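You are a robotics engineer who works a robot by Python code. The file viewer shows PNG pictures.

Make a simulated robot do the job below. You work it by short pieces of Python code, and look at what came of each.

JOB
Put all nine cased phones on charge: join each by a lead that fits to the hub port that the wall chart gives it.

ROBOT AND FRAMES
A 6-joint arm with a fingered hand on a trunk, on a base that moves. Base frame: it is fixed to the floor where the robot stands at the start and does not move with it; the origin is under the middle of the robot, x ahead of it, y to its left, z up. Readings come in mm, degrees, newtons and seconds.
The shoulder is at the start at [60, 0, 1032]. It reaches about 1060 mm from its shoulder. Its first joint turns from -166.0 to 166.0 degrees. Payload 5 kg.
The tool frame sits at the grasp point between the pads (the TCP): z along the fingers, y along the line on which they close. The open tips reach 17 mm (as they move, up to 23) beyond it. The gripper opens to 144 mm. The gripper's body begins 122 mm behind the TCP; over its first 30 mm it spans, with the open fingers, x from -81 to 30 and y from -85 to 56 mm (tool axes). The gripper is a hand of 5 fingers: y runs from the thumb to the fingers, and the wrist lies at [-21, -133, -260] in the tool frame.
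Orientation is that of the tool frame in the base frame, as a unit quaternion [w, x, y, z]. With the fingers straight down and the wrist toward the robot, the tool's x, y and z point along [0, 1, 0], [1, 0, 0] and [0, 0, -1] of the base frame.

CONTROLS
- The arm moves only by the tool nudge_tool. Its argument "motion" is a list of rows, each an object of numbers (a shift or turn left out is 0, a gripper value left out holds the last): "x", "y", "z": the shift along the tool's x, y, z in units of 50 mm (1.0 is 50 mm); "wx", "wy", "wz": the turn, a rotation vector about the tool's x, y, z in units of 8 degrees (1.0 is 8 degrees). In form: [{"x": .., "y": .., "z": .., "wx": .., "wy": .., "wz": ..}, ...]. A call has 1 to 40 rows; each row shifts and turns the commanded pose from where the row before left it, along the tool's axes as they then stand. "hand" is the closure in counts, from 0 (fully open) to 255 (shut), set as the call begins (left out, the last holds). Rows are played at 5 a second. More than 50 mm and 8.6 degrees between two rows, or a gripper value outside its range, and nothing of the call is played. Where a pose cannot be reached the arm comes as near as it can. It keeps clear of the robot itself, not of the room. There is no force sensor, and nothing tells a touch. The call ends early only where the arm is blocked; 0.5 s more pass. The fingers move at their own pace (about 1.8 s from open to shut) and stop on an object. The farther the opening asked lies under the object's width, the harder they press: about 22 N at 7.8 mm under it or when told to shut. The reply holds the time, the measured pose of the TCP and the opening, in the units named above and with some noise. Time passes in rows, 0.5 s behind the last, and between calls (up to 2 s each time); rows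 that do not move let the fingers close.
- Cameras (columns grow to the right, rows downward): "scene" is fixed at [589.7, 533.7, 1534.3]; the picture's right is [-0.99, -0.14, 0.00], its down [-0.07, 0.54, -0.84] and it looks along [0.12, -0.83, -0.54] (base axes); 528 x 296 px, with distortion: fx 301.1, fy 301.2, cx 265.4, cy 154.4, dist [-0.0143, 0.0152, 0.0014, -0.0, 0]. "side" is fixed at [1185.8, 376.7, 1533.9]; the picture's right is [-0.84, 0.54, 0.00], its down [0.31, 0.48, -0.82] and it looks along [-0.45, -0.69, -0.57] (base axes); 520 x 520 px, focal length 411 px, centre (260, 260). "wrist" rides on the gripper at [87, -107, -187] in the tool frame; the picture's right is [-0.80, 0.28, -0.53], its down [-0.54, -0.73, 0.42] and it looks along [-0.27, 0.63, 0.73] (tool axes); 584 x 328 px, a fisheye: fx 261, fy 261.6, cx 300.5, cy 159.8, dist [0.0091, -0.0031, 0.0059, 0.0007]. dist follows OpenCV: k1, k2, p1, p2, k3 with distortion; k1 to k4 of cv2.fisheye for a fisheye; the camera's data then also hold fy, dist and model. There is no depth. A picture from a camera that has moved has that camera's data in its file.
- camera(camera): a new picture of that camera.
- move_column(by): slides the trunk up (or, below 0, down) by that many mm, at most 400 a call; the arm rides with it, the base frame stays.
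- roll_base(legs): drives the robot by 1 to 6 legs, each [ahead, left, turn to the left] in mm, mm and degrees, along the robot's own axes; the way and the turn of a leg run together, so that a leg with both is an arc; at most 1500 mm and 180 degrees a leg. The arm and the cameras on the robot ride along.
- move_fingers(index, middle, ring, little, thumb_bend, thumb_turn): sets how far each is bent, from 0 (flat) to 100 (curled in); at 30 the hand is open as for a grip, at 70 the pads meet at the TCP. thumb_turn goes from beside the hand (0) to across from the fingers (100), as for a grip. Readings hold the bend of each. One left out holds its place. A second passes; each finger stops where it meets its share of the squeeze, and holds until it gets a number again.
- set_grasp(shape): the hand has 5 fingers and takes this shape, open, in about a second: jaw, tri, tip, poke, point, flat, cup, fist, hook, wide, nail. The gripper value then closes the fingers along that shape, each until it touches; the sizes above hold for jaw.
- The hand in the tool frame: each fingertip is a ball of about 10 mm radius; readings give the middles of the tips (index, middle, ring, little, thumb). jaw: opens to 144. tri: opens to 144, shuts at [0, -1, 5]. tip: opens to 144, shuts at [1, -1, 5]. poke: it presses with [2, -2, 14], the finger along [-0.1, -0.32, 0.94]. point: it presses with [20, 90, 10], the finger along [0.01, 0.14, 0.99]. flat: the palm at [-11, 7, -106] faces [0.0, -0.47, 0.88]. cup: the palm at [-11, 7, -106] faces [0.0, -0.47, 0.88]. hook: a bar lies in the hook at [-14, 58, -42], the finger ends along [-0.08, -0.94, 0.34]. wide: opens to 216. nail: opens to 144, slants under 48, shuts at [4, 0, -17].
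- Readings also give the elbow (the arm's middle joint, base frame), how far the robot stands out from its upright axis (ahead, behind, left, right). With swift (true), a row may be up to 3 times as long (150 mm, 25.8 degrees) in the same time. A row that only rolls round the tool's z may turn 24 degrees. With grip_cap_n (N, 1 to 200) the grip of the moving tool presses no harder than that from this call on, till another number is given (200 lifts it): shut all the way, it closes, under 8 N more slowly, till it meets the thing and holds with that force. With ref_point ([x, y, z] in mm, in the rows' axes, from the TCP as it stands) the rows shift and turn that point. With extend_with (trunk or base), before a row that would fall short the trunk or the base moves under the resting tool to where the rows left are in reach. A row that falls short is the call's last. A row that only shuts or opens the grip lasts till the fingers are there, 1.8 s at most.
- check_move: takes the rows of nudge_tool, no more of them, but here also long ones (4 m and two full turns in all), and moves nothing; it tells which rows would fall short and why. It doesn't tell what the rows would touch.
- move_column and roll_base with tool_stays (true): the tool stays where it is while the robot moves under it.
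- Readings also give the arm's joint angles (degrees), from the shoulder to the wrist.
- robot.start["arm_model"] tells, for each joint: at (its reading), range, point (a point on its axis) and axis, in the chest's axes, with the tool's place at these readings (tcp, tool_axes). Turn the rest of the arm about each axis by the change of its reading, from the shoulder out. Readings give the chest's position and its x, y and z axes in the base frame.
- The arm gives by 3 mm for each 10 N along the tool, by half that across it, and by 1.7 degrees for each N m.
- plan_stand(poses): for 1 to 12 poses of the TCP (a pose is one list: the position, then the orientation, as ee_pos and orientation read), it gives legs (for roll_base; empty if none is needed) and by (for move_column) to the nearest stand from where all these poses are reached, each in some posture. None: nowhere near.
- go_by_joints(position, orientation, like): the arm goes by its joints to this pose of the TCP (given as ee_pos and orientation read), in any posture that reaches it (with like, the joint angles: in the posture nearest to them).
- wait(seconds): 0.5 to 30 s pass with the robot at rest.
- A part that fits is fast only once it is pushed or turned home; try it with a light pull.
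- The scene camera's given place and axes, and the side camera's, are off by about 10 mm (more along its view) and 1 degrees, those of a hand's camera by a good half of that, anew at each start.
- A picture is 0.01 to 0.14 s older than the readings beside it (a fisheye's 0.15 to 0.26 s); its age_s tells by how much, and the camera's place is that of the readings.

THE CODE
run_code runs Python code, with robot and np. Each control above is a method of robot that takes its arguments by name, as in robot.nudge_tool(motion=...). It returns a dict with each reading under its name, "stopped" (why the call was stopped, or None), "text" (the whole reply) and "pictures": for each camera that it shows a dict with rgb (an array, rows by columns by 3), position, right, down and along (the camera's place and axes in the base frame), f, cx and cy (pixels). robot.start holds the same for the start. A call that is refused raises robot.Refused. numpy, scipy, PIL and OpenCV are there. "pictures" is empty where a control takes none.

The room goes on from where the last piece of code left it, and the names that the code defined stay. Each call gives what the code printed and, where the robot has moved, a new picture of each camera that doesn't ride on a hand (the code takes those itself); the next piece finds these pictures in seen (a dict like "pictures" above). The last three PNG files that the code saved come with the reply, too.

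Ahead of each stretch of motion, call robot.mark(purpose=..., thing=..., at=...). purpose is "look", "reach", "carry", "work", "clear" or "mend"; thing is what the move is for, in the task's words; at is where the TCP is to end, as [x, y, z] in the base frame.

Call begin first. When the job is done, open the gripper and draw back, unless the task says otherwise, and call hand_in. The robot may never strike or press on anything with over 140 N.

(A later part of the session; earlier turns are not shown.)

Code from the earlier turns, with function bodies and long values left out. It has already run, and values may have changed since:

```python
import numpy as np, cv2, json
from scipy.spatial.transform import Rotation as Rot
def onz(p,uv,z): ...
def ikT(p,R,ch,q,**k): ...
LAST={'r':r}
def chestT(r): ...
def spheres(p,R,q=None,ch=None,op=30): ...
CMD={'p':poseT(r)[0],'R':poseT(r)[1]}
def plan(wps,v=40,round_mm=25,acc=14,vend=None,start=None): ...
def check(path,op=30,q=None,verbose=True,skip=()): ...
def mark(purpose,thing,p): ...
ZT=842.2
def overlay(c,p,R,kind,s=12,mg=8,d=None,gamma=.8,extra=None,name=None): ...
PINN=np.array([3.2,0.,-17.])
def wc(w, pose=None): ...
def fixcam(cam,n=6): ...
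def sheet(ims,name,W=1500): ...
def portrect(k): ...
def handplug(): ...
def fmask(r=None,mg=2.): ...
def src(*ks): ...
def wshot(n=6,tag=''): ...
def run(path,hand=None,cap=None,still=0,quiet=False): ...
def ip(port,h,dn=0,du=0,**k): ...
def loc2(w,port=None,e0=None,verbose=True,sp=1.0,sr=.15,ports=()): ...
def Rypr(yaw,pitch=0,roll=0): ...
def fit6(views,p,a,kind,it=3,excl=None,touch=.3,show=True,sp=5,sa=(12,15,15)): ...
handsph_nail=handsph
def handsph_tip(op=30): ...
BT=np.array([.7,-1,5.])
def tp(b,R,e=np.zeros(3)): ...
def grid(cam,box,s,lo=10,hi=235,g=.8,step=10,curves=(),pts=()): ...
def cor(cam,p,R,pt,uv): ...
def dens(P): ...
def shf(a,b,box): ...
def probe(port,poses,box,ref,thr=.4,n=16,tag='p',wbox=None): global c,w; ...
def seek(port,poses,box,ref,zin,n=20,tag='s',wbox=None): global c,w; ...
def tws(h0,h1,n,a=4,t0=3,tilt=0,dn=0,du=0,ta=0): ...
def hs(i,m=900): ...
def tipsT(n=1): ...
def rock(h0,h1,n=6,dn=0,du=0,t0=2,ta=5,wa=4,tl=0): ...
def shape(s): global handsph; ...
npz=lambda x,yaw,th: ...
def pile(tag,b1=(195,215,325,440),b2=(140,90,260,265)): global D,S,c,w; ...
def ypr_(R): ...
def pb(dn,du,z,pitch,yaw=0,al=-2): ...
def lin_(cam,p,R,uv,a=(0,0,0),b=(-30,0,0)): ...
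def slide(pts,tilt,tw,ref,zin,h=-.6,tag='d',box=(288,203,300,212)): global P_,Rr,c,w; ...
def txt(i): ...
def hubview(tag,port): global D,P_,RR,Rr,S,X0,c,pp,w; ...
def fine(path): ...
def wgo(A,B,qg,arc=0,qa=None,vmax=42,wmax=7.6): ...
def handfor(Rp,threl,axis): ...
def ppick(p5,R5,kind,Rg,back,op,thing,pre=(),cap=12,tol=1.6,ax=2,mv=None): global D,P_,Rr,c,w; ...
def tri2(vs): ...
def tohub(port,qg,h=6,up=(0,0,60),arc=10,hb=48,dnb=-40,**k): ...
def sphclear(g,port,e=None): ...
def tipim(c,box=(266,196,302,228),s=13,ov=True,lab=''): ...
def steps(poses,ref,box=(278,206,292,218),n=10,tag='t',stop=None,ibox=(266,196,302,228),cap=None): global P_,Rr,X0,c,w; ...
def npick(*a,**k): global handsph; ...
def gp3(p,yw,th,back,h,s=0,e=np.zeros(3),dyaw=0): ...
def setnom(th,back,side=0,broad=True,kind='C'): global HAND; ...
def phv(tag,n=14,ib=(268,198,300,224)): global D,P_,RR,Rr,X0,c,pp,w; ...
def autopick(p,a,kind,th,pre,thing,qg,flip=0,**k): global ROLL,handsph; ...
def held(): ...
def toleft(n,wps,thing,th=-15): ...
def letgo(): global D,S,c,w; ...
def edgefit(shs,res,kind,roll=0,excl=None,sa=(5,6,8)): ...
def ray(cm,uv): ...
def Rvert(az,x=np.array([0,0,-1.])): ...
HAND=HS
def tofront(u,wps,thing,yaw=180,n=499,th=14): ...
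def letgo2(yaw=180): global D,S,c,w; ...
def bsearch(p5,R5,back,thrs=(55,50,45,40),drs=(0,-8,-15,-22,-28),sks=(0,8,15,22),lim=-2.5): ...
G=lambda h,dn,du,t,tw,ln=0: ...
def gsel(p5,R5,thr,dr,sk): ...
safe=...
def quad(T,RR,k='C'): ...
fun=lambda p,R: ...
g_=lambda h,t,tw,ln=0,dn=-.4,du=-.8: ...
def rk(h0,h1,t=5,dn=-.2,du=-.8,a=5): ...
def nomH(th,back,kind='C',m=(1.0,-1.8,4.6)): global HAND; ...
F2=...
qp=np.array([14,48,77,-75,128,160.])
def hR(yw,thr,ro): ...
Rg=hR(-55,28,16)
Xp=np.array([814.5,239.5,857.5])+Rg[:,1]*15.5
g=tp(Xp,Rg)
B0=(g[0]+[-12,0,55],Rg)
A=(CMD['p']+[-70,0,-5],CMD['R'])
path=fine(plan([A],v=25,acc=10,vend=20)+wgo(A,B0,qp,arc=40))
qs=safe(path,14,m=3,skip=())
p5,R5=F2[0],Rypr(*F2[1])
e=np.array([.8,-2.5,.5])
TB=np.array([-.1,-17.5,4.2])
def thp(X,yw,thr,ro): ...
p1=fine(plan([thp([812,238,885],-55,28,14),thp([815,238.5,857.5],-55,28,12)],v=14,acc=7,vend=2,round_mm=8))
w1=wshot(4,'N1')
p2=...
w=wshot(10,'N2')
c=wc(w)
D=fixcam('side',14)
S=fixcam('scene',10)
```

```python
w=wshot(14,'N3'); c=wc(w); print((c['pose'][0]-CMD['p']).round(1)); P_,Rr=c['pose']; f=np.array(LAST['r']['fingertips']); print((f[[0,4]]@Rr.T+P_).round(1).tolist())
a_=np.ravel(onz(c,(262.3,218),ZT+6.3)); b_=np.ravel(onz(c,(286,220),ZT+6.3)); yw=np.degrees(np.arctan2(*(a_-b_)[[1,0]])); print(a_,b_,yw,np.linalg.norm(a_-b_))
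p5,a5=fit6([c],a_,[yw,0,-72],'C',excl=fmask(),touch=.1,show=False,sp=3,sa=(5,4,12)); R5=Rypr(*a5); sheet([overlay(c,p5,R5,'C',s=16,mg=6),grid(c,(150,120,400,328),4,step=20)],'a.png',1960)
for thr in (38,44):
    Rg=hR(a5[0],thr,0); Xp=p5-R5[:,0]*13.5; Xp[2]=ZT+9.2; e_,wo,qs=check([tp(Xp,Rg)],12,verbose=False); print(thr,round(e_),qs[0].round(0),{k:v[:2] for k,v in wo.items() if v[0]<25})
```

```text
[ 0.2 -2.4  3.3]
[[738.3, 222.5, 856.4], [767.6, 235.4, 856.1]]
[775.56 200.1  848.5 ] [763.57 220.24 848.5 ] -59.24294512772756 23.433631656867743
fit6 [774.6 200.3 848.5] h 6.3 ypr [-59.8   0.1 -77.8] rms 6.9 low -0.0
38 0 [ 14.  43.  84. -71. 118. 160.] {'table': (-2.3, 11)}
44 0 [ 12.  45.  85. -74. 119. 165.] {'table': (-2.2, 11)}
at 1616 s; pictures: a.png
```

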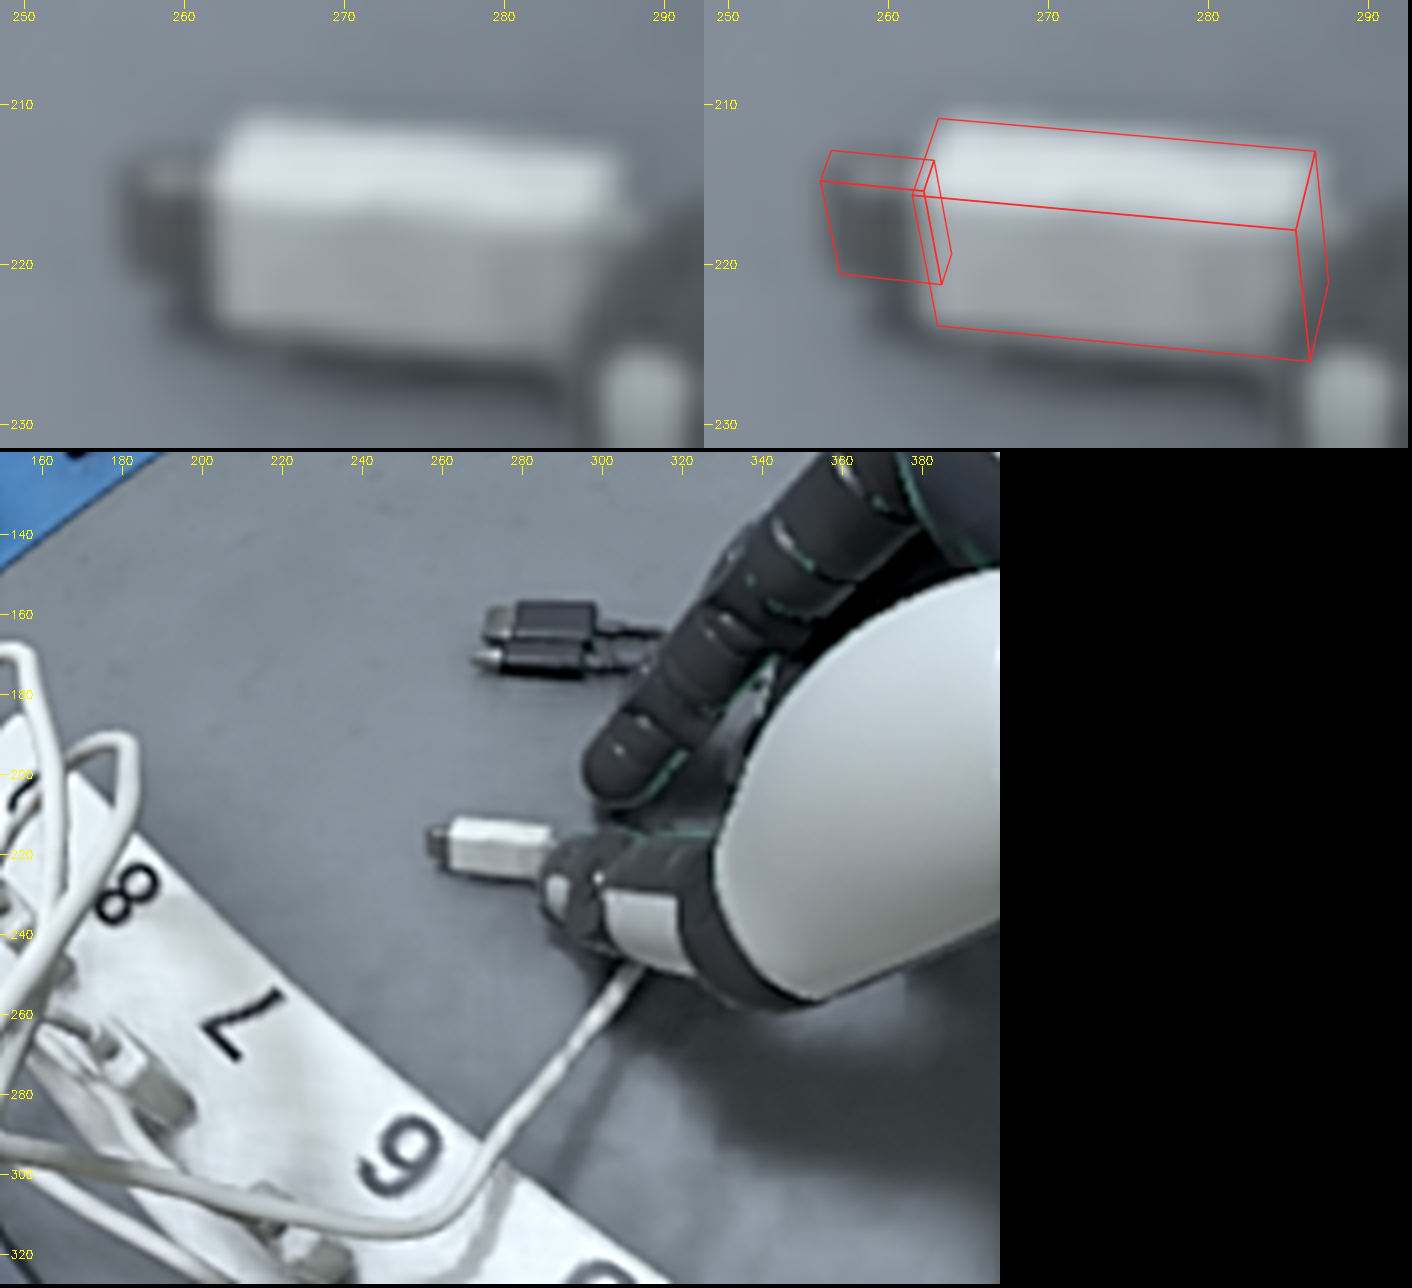

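```python
e=c['pose'][0]-CMD['p']; Rg=hR(-60,44,0); MB=np.array([.5,-1.4,5.1])
def mp(X,R): return np.array(X,float)-R@MB-e,R
Xp=p5-R5[:,0]*13.5; X1=p5-R5[:,0]*33
path=fine(plan([mp([X1[0],X1[1],856],hR(-62,40,0)),mp([Xp[0],Xp[1],854],Rg)],v=9,acc=5,vend=2,round_mm=5)); check(path,15)
mark('reach','phone plug of the white lead for the black phone',path[-1][0]); run(path,hand=226,quiet=True,still=1)
w=wshot(12,'N4'); c=wc(w); e=c['pose'][0]-CMD['p']; P_,Rr=c['pose']; f=np.array(LAST['r']['fingertips']); B=f[[0,4]]@Rr.T+P_; print(e.round(1),B.round(1).tolist())
p6,a6=fit6([c],p5,a5,'C',excl=fmask(),touch=.1,show=False,sp=3,sa=(5,3,6)); R6=Rypr(*a6); print(((B-p6)@R6).round(1).tolist()); sheet([overlay(c,p6,R6,'C',s=16,mg=8)],'a.png',1960)
```

```text
rows 7 ikerr 0.0 qend [ 12.  45.  84. -74. 120. 165.] qmin [ 12.  44.  82. -74. 120. 161.] qmax [ 12.  45.  84. -70. 123. 165.] dq [0. 0. 0. 1. 1. 1.]
  clear {'table': (-2.6, 11, 6), 'hub': (26.0, 14, 6)}
[-0.3 -0.4  2.8] [[749.5, 204.4, 854.7], [784.1, 221.9, 854.2]]
fit6 [771.3 194.2 848.3] h 6.1 ypr [-82.7  19.5 -91.3] rms 14.0 low -0.0
[[-14.3, -1.2, -20.4], [-26.3, 2.7, 16.2]]
at 1618 s; pictures: scene, side, a.png
```

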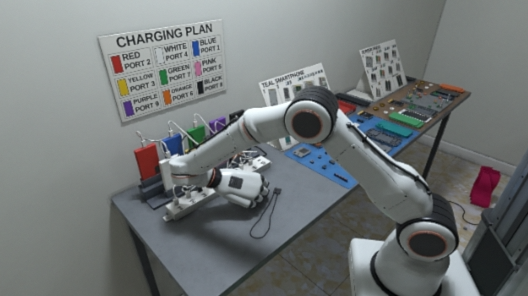

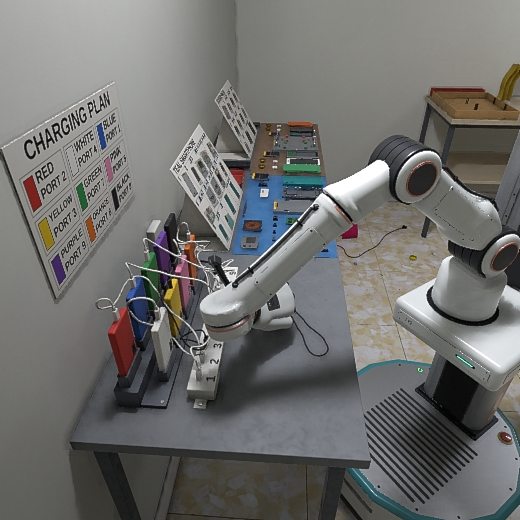

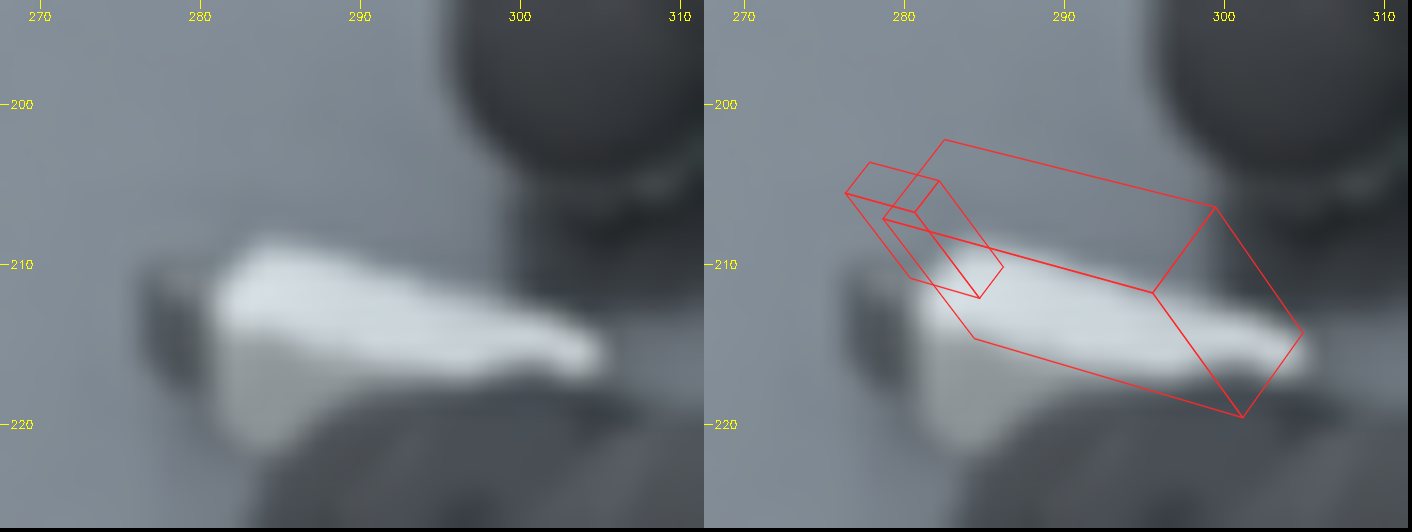

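```python
a_=np.ravel(onz(c,(282.3,215.2),ZT+6.3)); b_=np.ravel(onz(c,(304.5,220),ZT+6.3)); yw=np.degrees(np.arctan2(*(a_-b_)[[1,0]])); p6=a_; R6=Rypr(yw,0,-75); print(a_,yw,((B-p6)@R6).round(1).tolist()); o0=overlay(c,p6,R6,'C',s=14,mg=8)
assert -80<yw<-58
Rg=hR(max(yw,-68),44,0); Xp=p6-R6[:,0]*13.5; Xp[2]=ZT+9.3; path=fine(plan([mp(Xp,Rg)],v=5,acc=4,vend=2)); check(path,15); run(path,quiet=True,still=1)
w1=wshot(6,'N5'); c1=wc(w1); f=np.array(LAST['r']['fingertips']); B=f[[0,4]]@c1['pose'][1].T+c1['pose'][0]; print((c1['pose'][0]-CMD['p']).round(1),B.round(1).tolist())
run([],hand=255,cap=3,still=4,quiet=True); run([],cap=10,still=1,quiet=True)
w=wshot(10,'N6'); c=wc(w); P_,Rr=c['pose']; f=np.array(LAST['r']['fingertips']); print(held(),f[0],f[4],(f[[0,4]]@Rr.T+P_).round(1).tolist())
setnom(44,13.5,3); ph,Rh=handplug(); sheet([o0,overlay(c1,p6,R6,'C',s=14,mg=8),overlay(c,P_+Rr@ph,Rr@Rh,'C',s=14,mg=8)],'a.png',1960)
```

```text
[777.79 198.85 848.5 ] -67.85332273334116 [[-15.8, -12.2, -21.7], [-19.0, -1.7, 15.5]]
rows 10 ikerr 0.0 qend [ 14.  49.  77. -75. 128. 162.] qmin [ 12.  45.  77. -75. 120. 162.] qmax [ 14.  49.  84. -74. 128. 165.] dq [0. 1. 1. 0. 1. 0.]
  clear {'table': (-4.7, 11, 9), 'hub': (17.0, 14, 9), 'front': (41.9, 96, 9)}
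[-0.9  0.3  5.5] [[753.2, 205.0, 855.3], [788.6, 217.7, 855.4]]
24.3 [2.1 8.8 6.2] [  3.3 -15.5   4.5] [[764.5, 205.3, 853.6], [787.7, 212.8, 855.1]]
at 1623 s; pictures: scene, side, a.png
```

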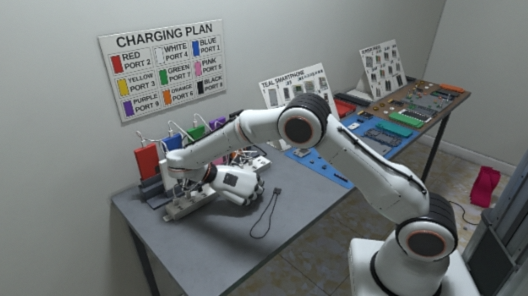

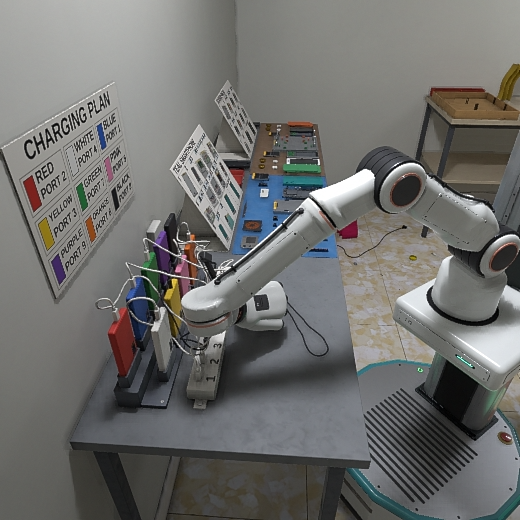

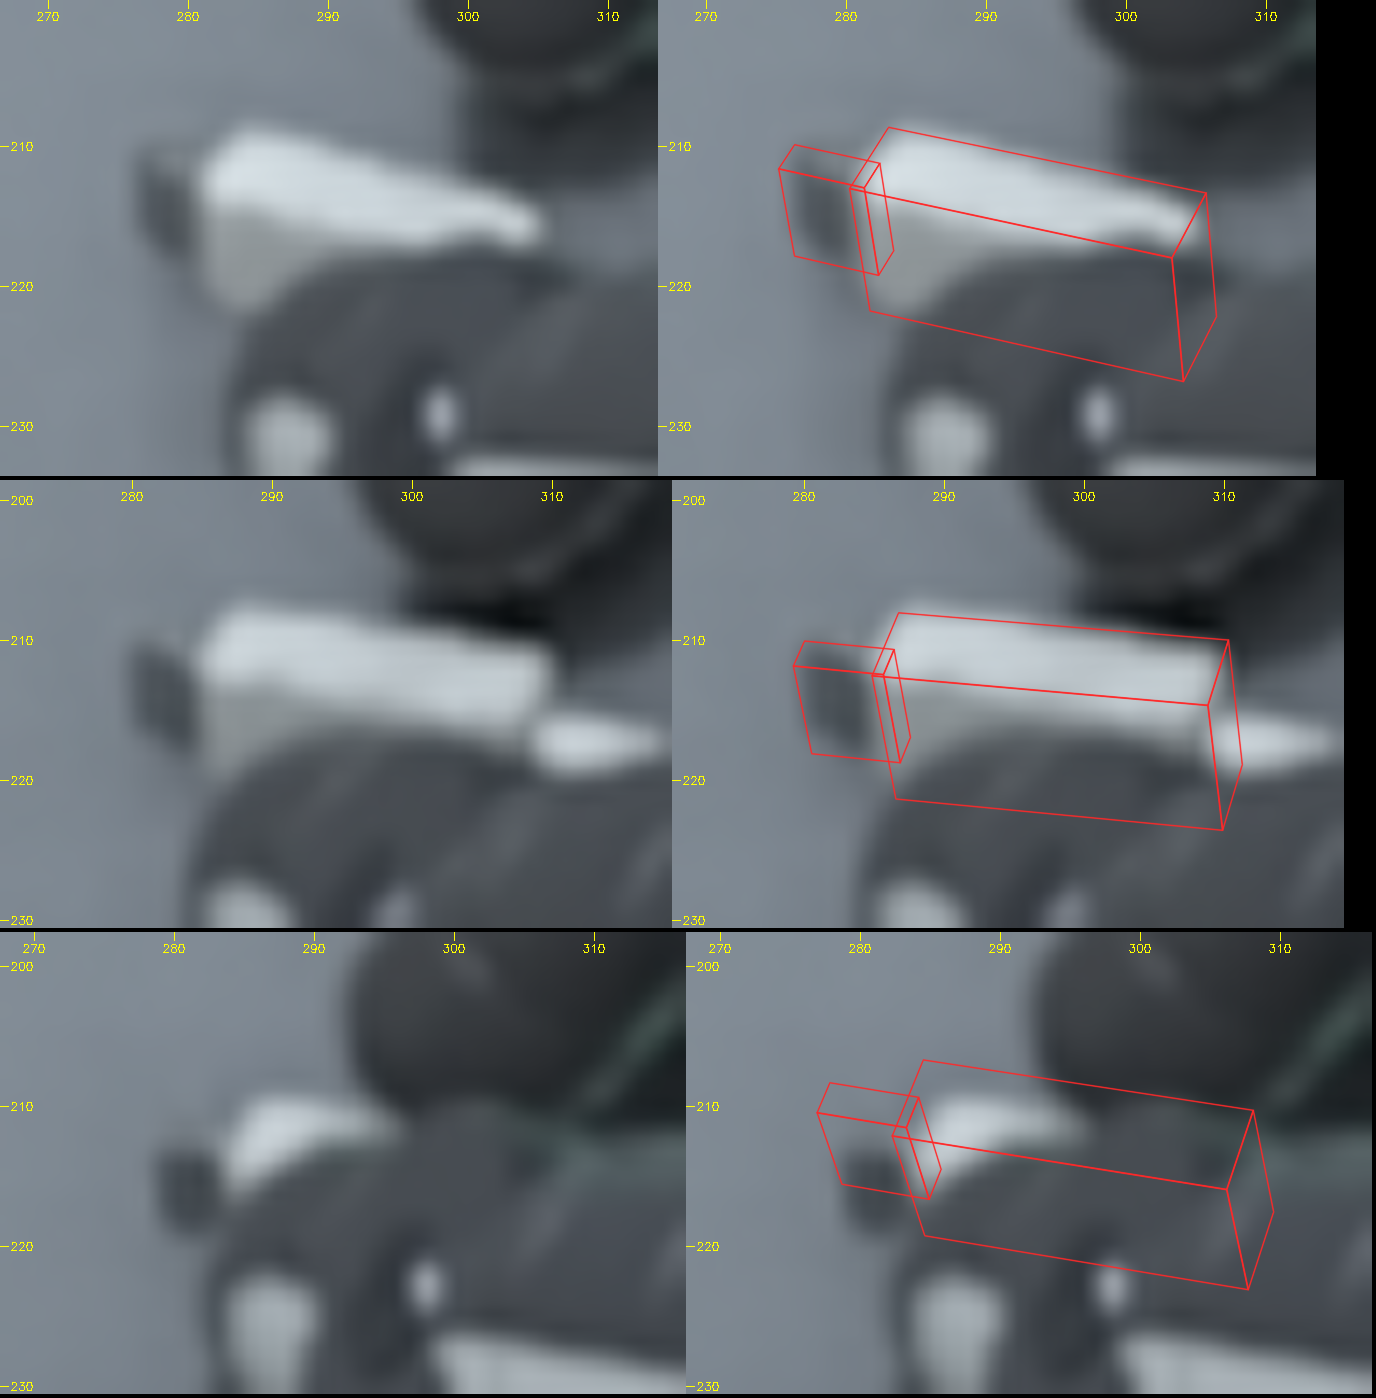

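```python
R1=CMD['R']; path=fine(plan([(CMD['p']+[0,0,12],R1),(CMD['p']+[3,0,32],R1)],v=14,acc=7,vend=3)); mark('carry','phone plug to the black phone',ip('black',3)[0]); run(path,cap=9,still=0,quiet=True)
w=wshot(14,'N7'); c=wc(w); P_,Rr=c['pose']; f=np.array(LAST['r']['fingertips']); print(held(),f[0],f[4],(P_-CMD['p']).round(1))
setnom(44,13.5,4); ph,Rh=handplug(); D=fixcam('side',10); S=fixcam('scene',10); sheet([grid(c,(270,198,320,228),18,g=.9,step=5),overlay(c,P_+Rr@ph,Rr@Rh,'C',s=12,mg=8),overlay(S,P_+Rr@ph,Rr@Rh,'C',s=14,mg=8)],'a.png',1960)
```

```text
24.5 [2.3 9.6 5.1] [  0.4 -14.9   3.7] [ 0.1 -2.6  1.6]
at 1624 s; pictures: scene, side, a.png
```

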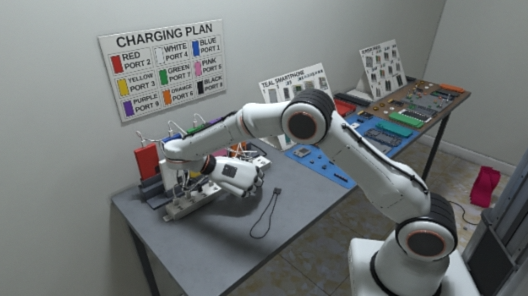

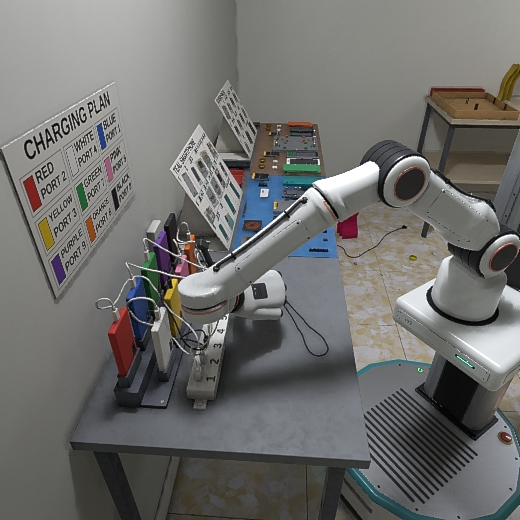

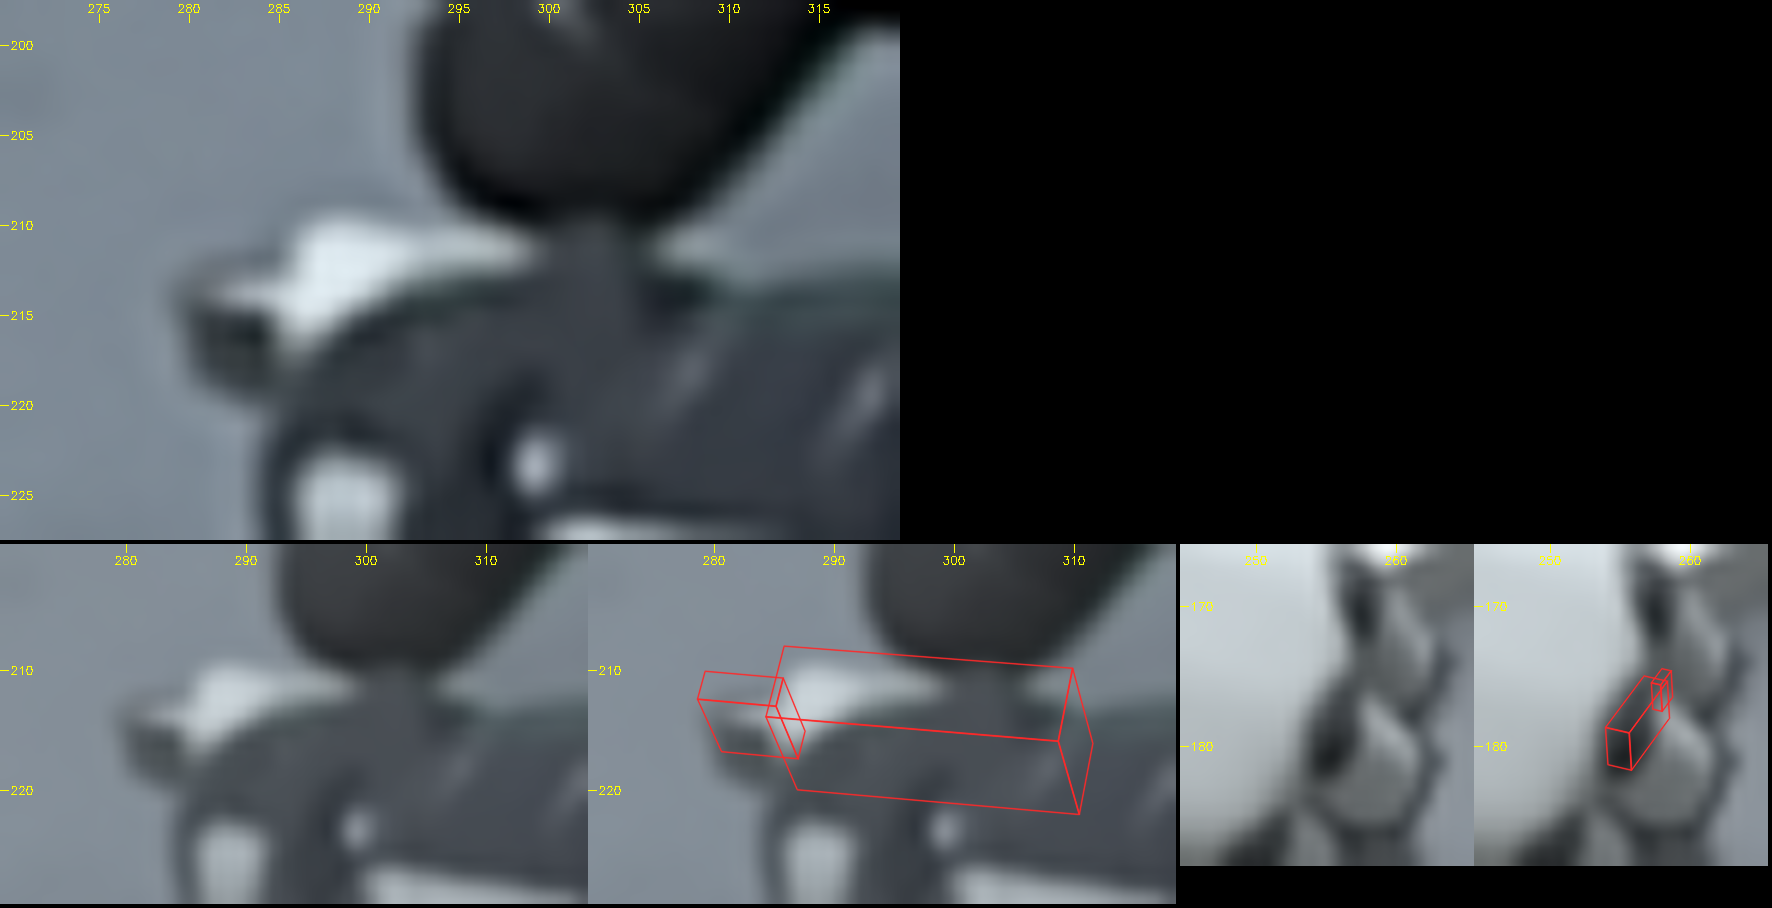

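```python
setnom(48,13,5.5); port='black'; ERR=np.array([-.6,.3,1.]); ch=chestT(LAST['r']); B=ip('black',26,dn=-2,tilt=8)
q1,e_,_=ikT(*B,ch,np.array([20,32,61,-70,66,10.])); print(q1.round(0),e_); check([ip('black',h,tilt=t) for h,t in ((30,8),(0,9),(-12,0))],6,q=q1)
A=(CMD['p']+[5,0,105],CMD['R']); B0=ip('black',62,dn=-150,du=55,tilt=8)
path=fine(plan([A],v=24,acc=9,vend=16)+wgo(A,B0,q1,arc=0,vmax=30,wmax=8)+plan([ip('black',72,dn=-70,du=25,tilt=8),ip('black',55,dn=-12,du=3,tilt=8),B],start=B0,v=20,acc=10,vend=4,round_mm=18)); qs=safe(path,6,m=5,skip=('table',))
T=np.array([p_+R_@BT for p_,R_ in path]); print(T[::4].round(0).tolist(),np.linalg.norm(T-[880,190,990],axis=1).round(0)[::3],[np.round(R_@HAND['R'][:,0],1).tolist() for p_,R_ in path[::5]])
run(path,still=0,cap=8,quiet=True)
w=wshot(14,'k0'); c=loc2(w,'black',e0=ERR,verbose=False); D=fixcam('side',16); S=fixcam('scene',12); P_,Rr=c['pose']; ph,Rh=handplug(); pp,RR=P_+Rr@ph,Rr@Rh; print(c['err'].round(1),held(),LAST['r']['fingertips'][0],LAST['r']['fingertips'][4])
sheet([grid(c,(235,180,335,250),9,g=.7,curves=[portrect('black')]),overlay(c,pp,RR,'C',s=12,mg=6,gamma=.7),grid(D,(130,180,270,320),5,step=20,curves=[portrect('black')]),grid(S,(180,80,290,190),6,step=20),overlay(D,pp,RR,'C',s=12,mg=6)],'a.png',1960)
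```

```text
[ 32.  27.  74. -61.  54.   6.] 0.0024790287176136854
rows 3 ikerr 0.0 qend [ 29.  29.  78. -76.  54.  17.] qmin [ 29.  27.  73. -76.  51.   6.] qmax [ 32.  29.  78. -61.  54.  17.] dq [ 3.  2.  3. 15.  4.  7.]
  clear {'wall': (20.0, 54, 0), 'front': (42.8, 11, 2), 'back': (-4.8, 11, 2), 'sock': (45.1, 0, 2)}
rows 48 ikerr 0.0 qend [ 32.  27.  74. -61.  54.   6.] qmin [ 14.   3.  71. -96.  54.   4.] qmax [ 32.  46.  99. -61. 152. 157.] dq [1. 3. 4. 4. 5. 6.]
  clear {'table': (35.6, 11, 0), 'wall': (22.0, 54, 47), 'hub': (30.9, 11, 0), 'front': (57.9, 96, 0), 'back': (32.4, 11, 47)}
[[776.0, 212.0, 889.0], [780.0, 212.0, 971.0], [782.0, 210.0, 989.0], [790.0, 205.0, 1002.0], [801.0, 198.0, 1022.0], [813.0, 189.0, 1046.0], [827.0, 179.0, 1070.0], [838.0, 171.0, 1091.0], [846.0, 166.0, 1106.0], [850.0, 163.0, 1111.0], [911.0, 140.0, 1119.0], [980.0, 114.0, 1105.0]] [146. 111. 102.  98.  93.  87.  85.  88.  96. 107. 117. 125. 128. 135. 156. 171.] [[0.4, -0.9, -0.1], [0.4, -0.9, -0.1], [0.5, -0.8, -0.2], [0.7, -0.5, -0.5], [0.7, -0.0, -0.7], [0.4, 0.3, -0.9], [0.1, 0.2, -1.0], [0.0, 0.1, -1.0], [0.0, 0.1, -1.0], [0.0, 0.1, -1.0]]
[ 1.6 -0.1  2.8] 17.6 [2.7, 6.3, 5.8] [1.8, -11.3, 4.0]
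at 1634 s; pictures: scene, side, a.png
```

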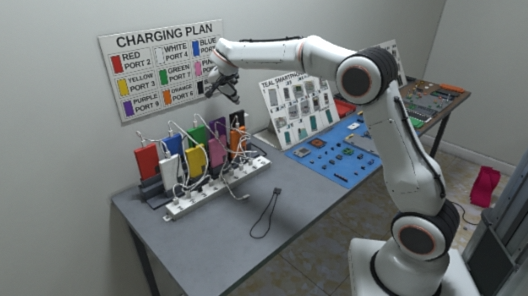

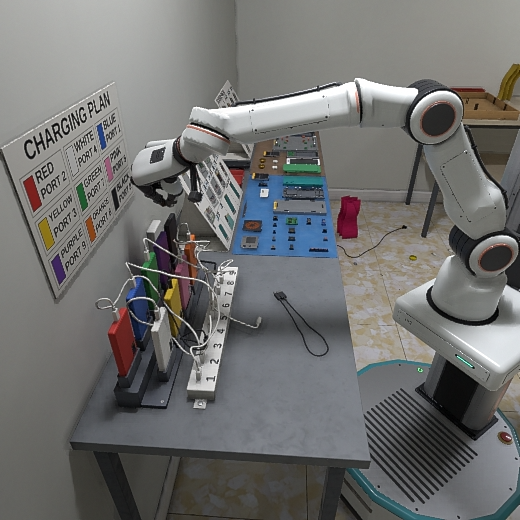

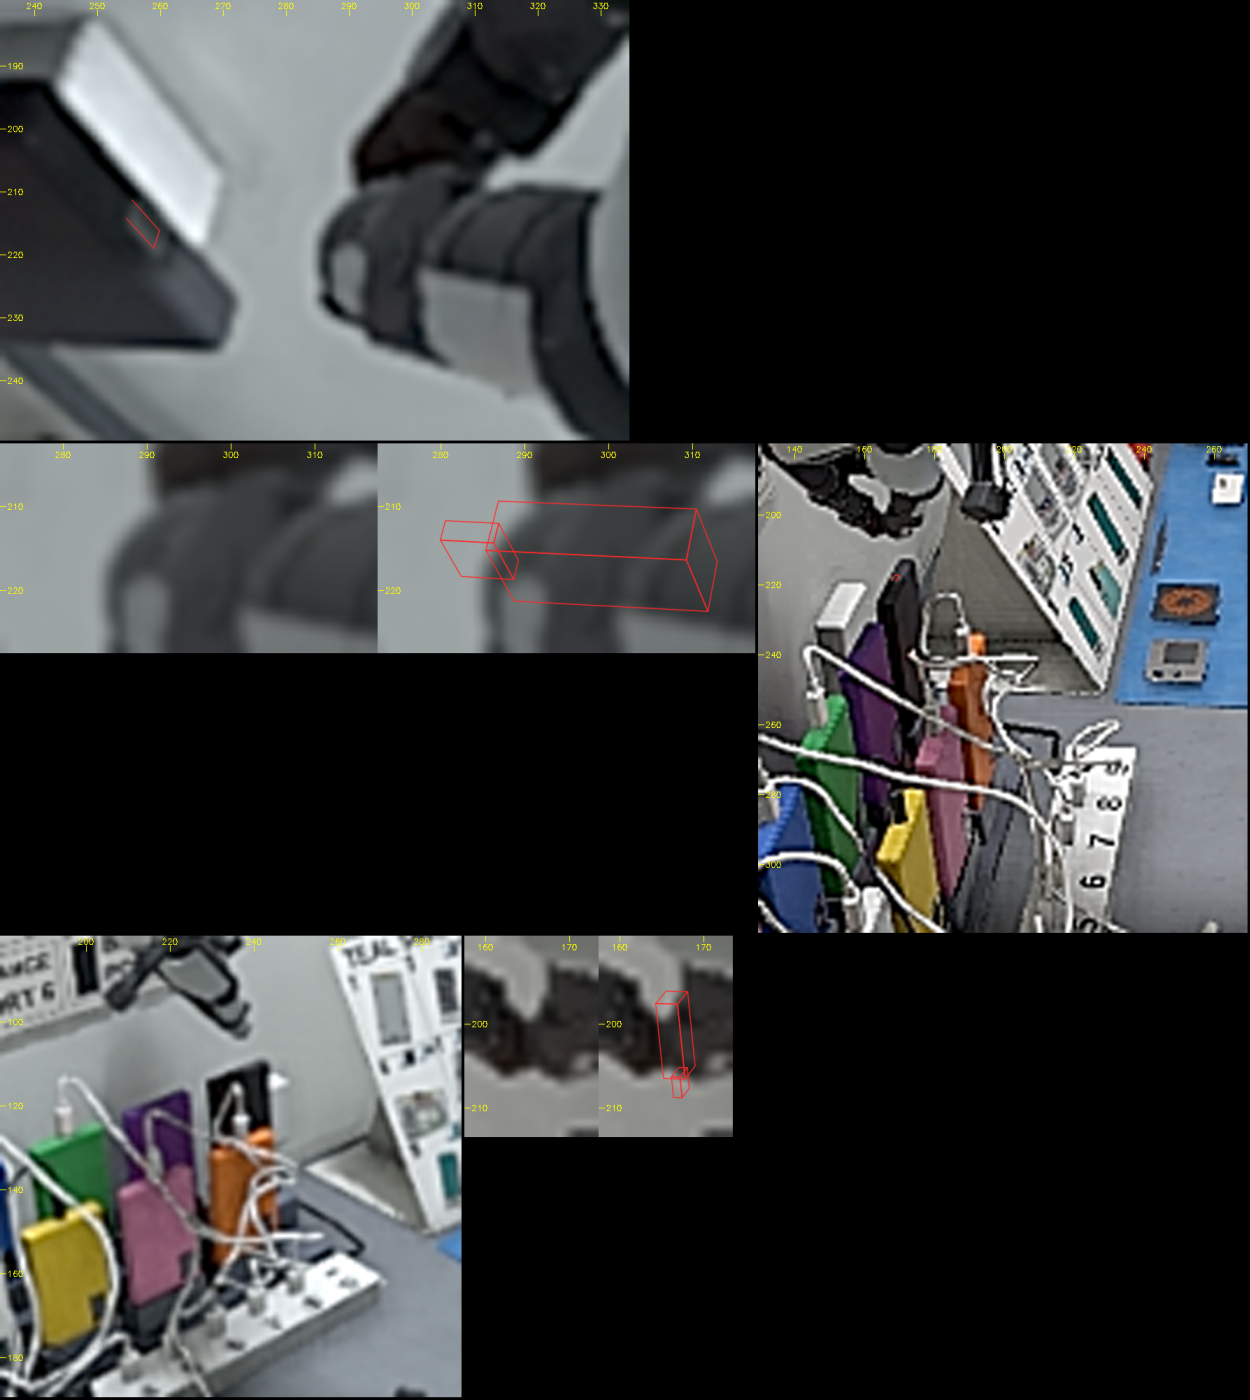

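```python
D=fixcam('side',30); S=fixcam('scene',30)
sheet([grid(D,(240,308,270,334),24,step=5,g=.9),grid(S,(232,186,256,206),28,step=5,g=.9),grid(D,(190,250,280,340),8,step=10),grid(S,(205,135,275,210),9,step=10),grid(c,(0,150,260,328),3,step=20)],'a.png',1960)
```

```text
at 1634 s; pictures: a.png
```

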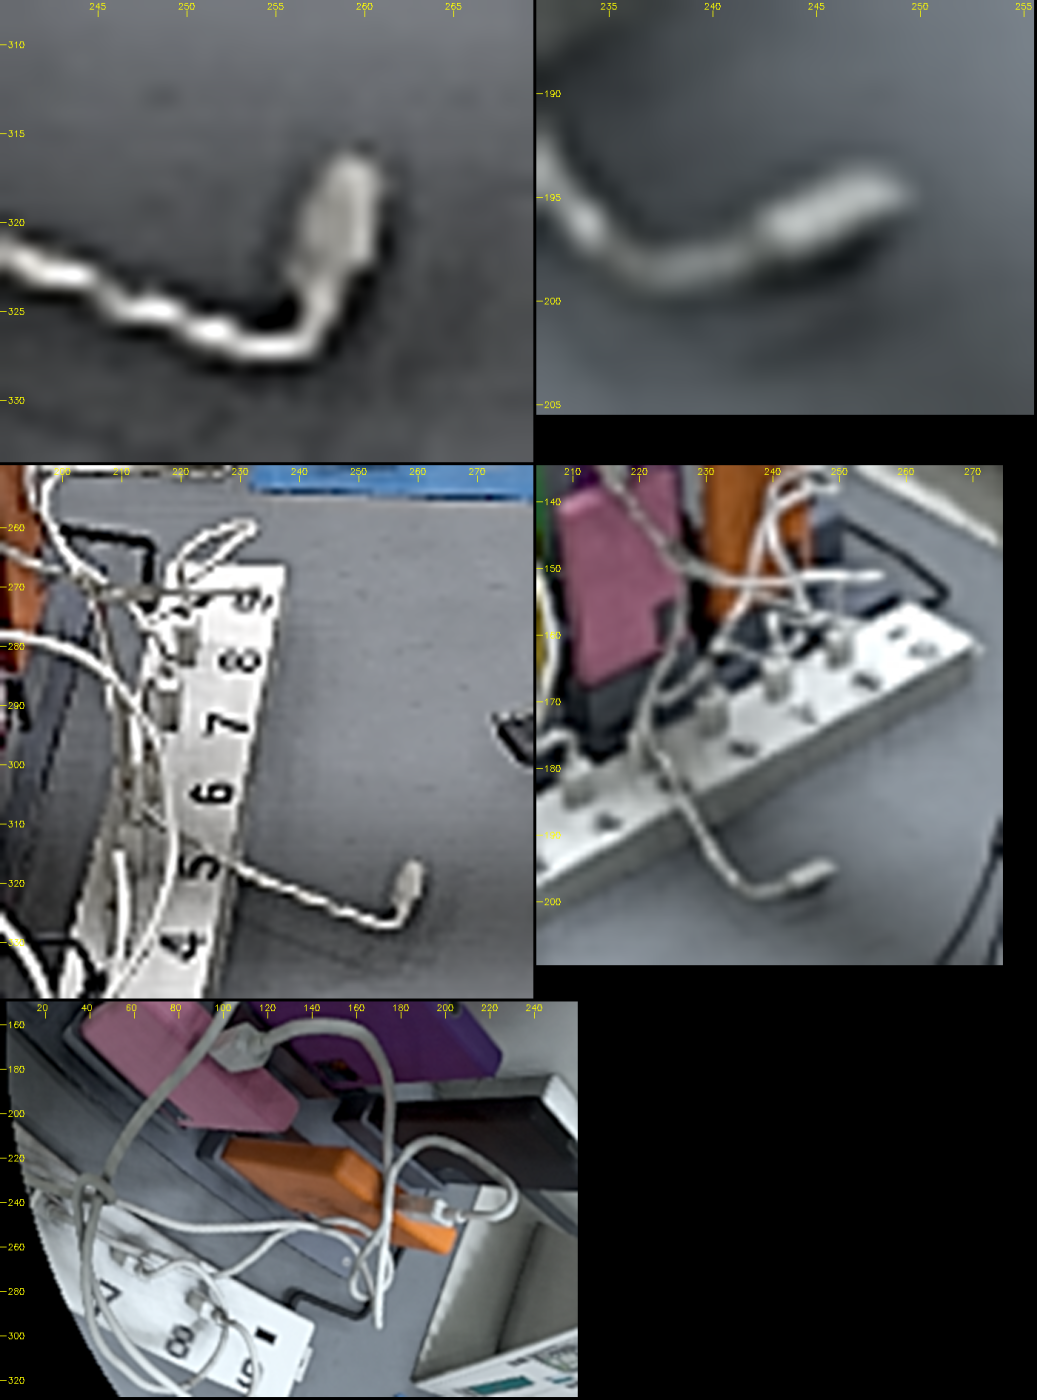

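```python
sh_=tri2([(D,(259.5,317.5)),(S,(248.7,194.3))]); re_=tri2([(D,(257.8,323)),(S,(242.5,196.8))]); d=sh_-re_; yw=np.degrees(np.arctan2(d[1],d[0])); print(yw)
p5,a5=fit6([D,S],sh_,[yw,0,-80],'C',touch=.2,show=False,sp=3,sa=(6,4,10)); sheet([overlay(x,p5,Rypr(*a5),'C',s=18,mg=5) for x in (D,S)],'a.png',1960)
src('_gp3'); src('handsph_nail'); print(PINN)
handsph=handsph_nail
for yw_ in (-80,-68):
  for th in (25,32,40):
    for ROLL in (0,):
        e_,wo,qs=check([gp3(p5,yw_,th,13,9.5)],14,q=qp,verbose=False); g=gp3(p5,yw_,th,13,9.5); sp=spheres(g[0],g[1],qs[0],chestT(LAST['r']),14); sp=np.array(sp if not isinstance(sp,tuple) else np.c_[sp[0],sp[1]]); cl=sp[:,2]-sp[:,3]-ZT
        print(yw_,th,round(e_),qs[0].round(0),{k:v[:2] for k,v in wo.items() if v[0]<25},[(i,round(cl[i],1)) for i in np.argsort(cl)[:6]])
handsph=handsph_tip
```

```text
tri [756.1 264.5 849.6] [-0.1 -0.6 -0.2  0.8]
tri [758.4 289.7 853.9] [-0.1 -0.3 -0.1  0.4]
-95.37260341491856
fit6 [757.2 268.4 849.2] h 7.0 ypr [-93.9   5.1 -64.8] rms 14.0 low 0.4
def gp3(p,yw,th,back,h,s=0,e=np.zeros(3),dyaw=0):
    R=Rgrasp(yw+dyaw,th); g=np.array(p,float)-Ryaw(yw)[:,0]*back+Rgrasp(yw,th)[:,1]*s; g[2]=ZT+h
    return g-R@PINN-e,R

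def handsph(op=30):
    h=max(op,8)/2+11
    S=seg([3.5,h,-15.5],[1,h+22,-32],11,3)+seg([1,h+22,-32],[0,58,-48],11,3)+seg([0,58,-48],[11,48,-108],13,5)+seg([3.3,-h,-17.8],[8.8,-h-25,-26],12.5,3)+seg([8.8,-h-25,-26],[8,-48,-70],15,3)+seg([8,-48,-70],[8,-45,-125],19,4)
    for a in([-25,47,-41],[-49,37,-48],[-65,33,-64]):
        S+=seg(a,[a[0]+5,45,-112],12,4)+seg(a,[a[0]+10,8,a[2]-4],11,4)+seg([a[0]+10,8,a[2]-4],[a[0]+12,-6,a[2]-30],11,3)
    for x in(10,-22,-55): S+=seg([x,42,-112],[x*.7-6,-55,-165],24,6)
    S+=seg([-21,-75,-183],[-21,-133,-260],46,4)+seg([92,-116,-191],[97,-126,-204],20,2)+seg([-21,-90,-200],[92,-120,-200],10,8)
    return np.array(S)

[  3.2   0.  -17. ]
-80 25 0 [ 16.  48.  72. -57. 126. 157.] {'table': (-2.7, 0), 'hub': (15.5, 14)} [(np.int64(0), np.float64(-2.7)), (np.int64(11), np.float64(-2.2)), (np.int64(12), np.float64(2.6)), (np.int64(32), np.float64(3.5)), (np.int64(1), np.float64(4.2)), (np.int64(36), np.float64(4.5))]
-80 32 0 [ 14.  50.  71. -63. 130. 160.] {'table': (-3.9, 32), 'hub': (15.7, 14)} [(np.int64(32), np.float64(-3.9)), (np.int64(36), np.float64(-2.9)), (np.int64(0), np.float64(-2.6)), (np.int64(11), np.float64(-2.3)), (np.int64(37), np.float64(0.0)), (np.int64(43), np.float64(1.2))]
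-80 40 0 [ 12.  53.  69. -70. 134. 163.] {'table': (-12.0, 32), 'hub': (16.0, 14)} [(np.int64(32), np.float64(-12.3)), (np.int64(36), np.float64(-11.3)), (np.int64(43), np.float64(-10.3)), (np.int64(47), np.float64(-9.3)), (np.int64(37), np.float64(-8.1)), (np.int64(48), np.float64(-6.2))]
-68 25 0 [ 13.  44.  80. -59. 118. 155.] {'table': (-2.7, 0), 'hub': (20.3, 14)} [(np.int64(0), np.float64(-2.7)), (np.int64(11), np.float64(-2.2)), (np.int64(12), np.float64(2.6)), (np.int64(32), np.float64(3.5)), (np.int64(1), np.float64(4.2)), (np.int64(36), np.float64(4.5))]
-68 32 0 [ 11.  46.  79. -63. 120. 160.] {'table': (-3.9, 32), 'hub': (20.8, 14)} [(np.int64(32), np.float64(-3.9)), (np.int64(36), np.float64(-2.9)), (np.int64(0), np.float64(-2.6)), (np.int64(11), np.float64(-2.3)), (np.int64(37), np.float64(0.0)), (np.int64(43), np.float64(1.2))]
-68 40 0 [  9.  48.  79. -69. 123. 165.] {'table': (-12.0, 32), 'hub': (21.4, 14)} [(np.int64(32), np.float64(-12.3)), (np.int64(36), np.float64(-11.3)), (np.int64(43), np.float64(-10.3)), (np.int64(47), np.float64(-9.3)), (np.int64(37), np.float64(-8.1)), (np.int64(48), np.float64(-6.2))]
at 1634 s; pictures: a.png
```

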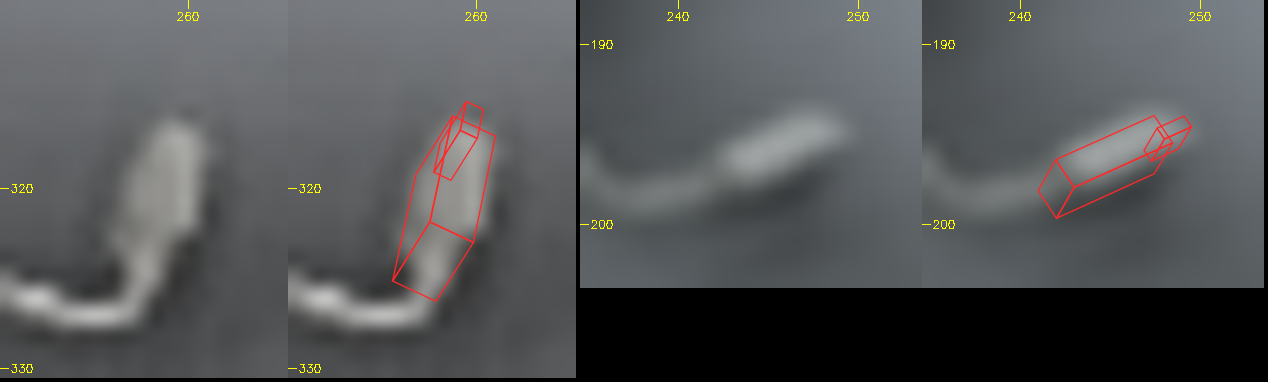

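```python
tri2([(D,(256,327)),(S,(237,198.8))]); e=np.array([0,-2.5,1.6])
Rg=hR(-74,36,4); B0=mp([750,288,890],Rg); A=(CMD['p']+[-130,30,25],CMD['R'])
path=fine(plan([A],v=32,acc=12,vend=25)+wgo(A,(B0[0]+[0,0,50],Rg),qp,arc=30,wmax=8.2)+plan([B0],start=(B0[0]+[0,0,50],Rg),v=18,acc=10,vend=3)); qs=safe(path,18,m=3,skip=())
mark('mend','phone plug for the black phone, picked up again',mp([758,282,852],Rg)[0]); run(path,hand=218,still=1,quiet=True)
w=wshot(12,'P0'); c=wc(w); e=c['pose'][0]-CMD['p']; print(e.round(1)); R5=Rypr(*a5); sheet([overlay(c,p5,R5,'C',s=12,mg=14),grid(c,(180,150,380,328),4,step=20)],'a.png',1960)
```

```text
tri [761.1 310.4 859. ] [ 0.   0.2  0.1 -0.3]
rows 42 ikerr 0.0 qend [ 11.  46.  72. -69. 137. 159.] qmin [ 11.   6.  70. -77.  53.   7.] qmax [ 32.  46.  98. -62. 147. 159.] dq [1. 4. 5. 3. 4. 7.]
  clear {'table': (35.3, 0, 41), 'wall': (32.0, 54, 0), 'hub': (51.0, 11, 41), 'back': (37.5, 0, 0)}
[ 0.1 -2.4  0.9]
at 1644 s; pictures: scene, side, a.png
```

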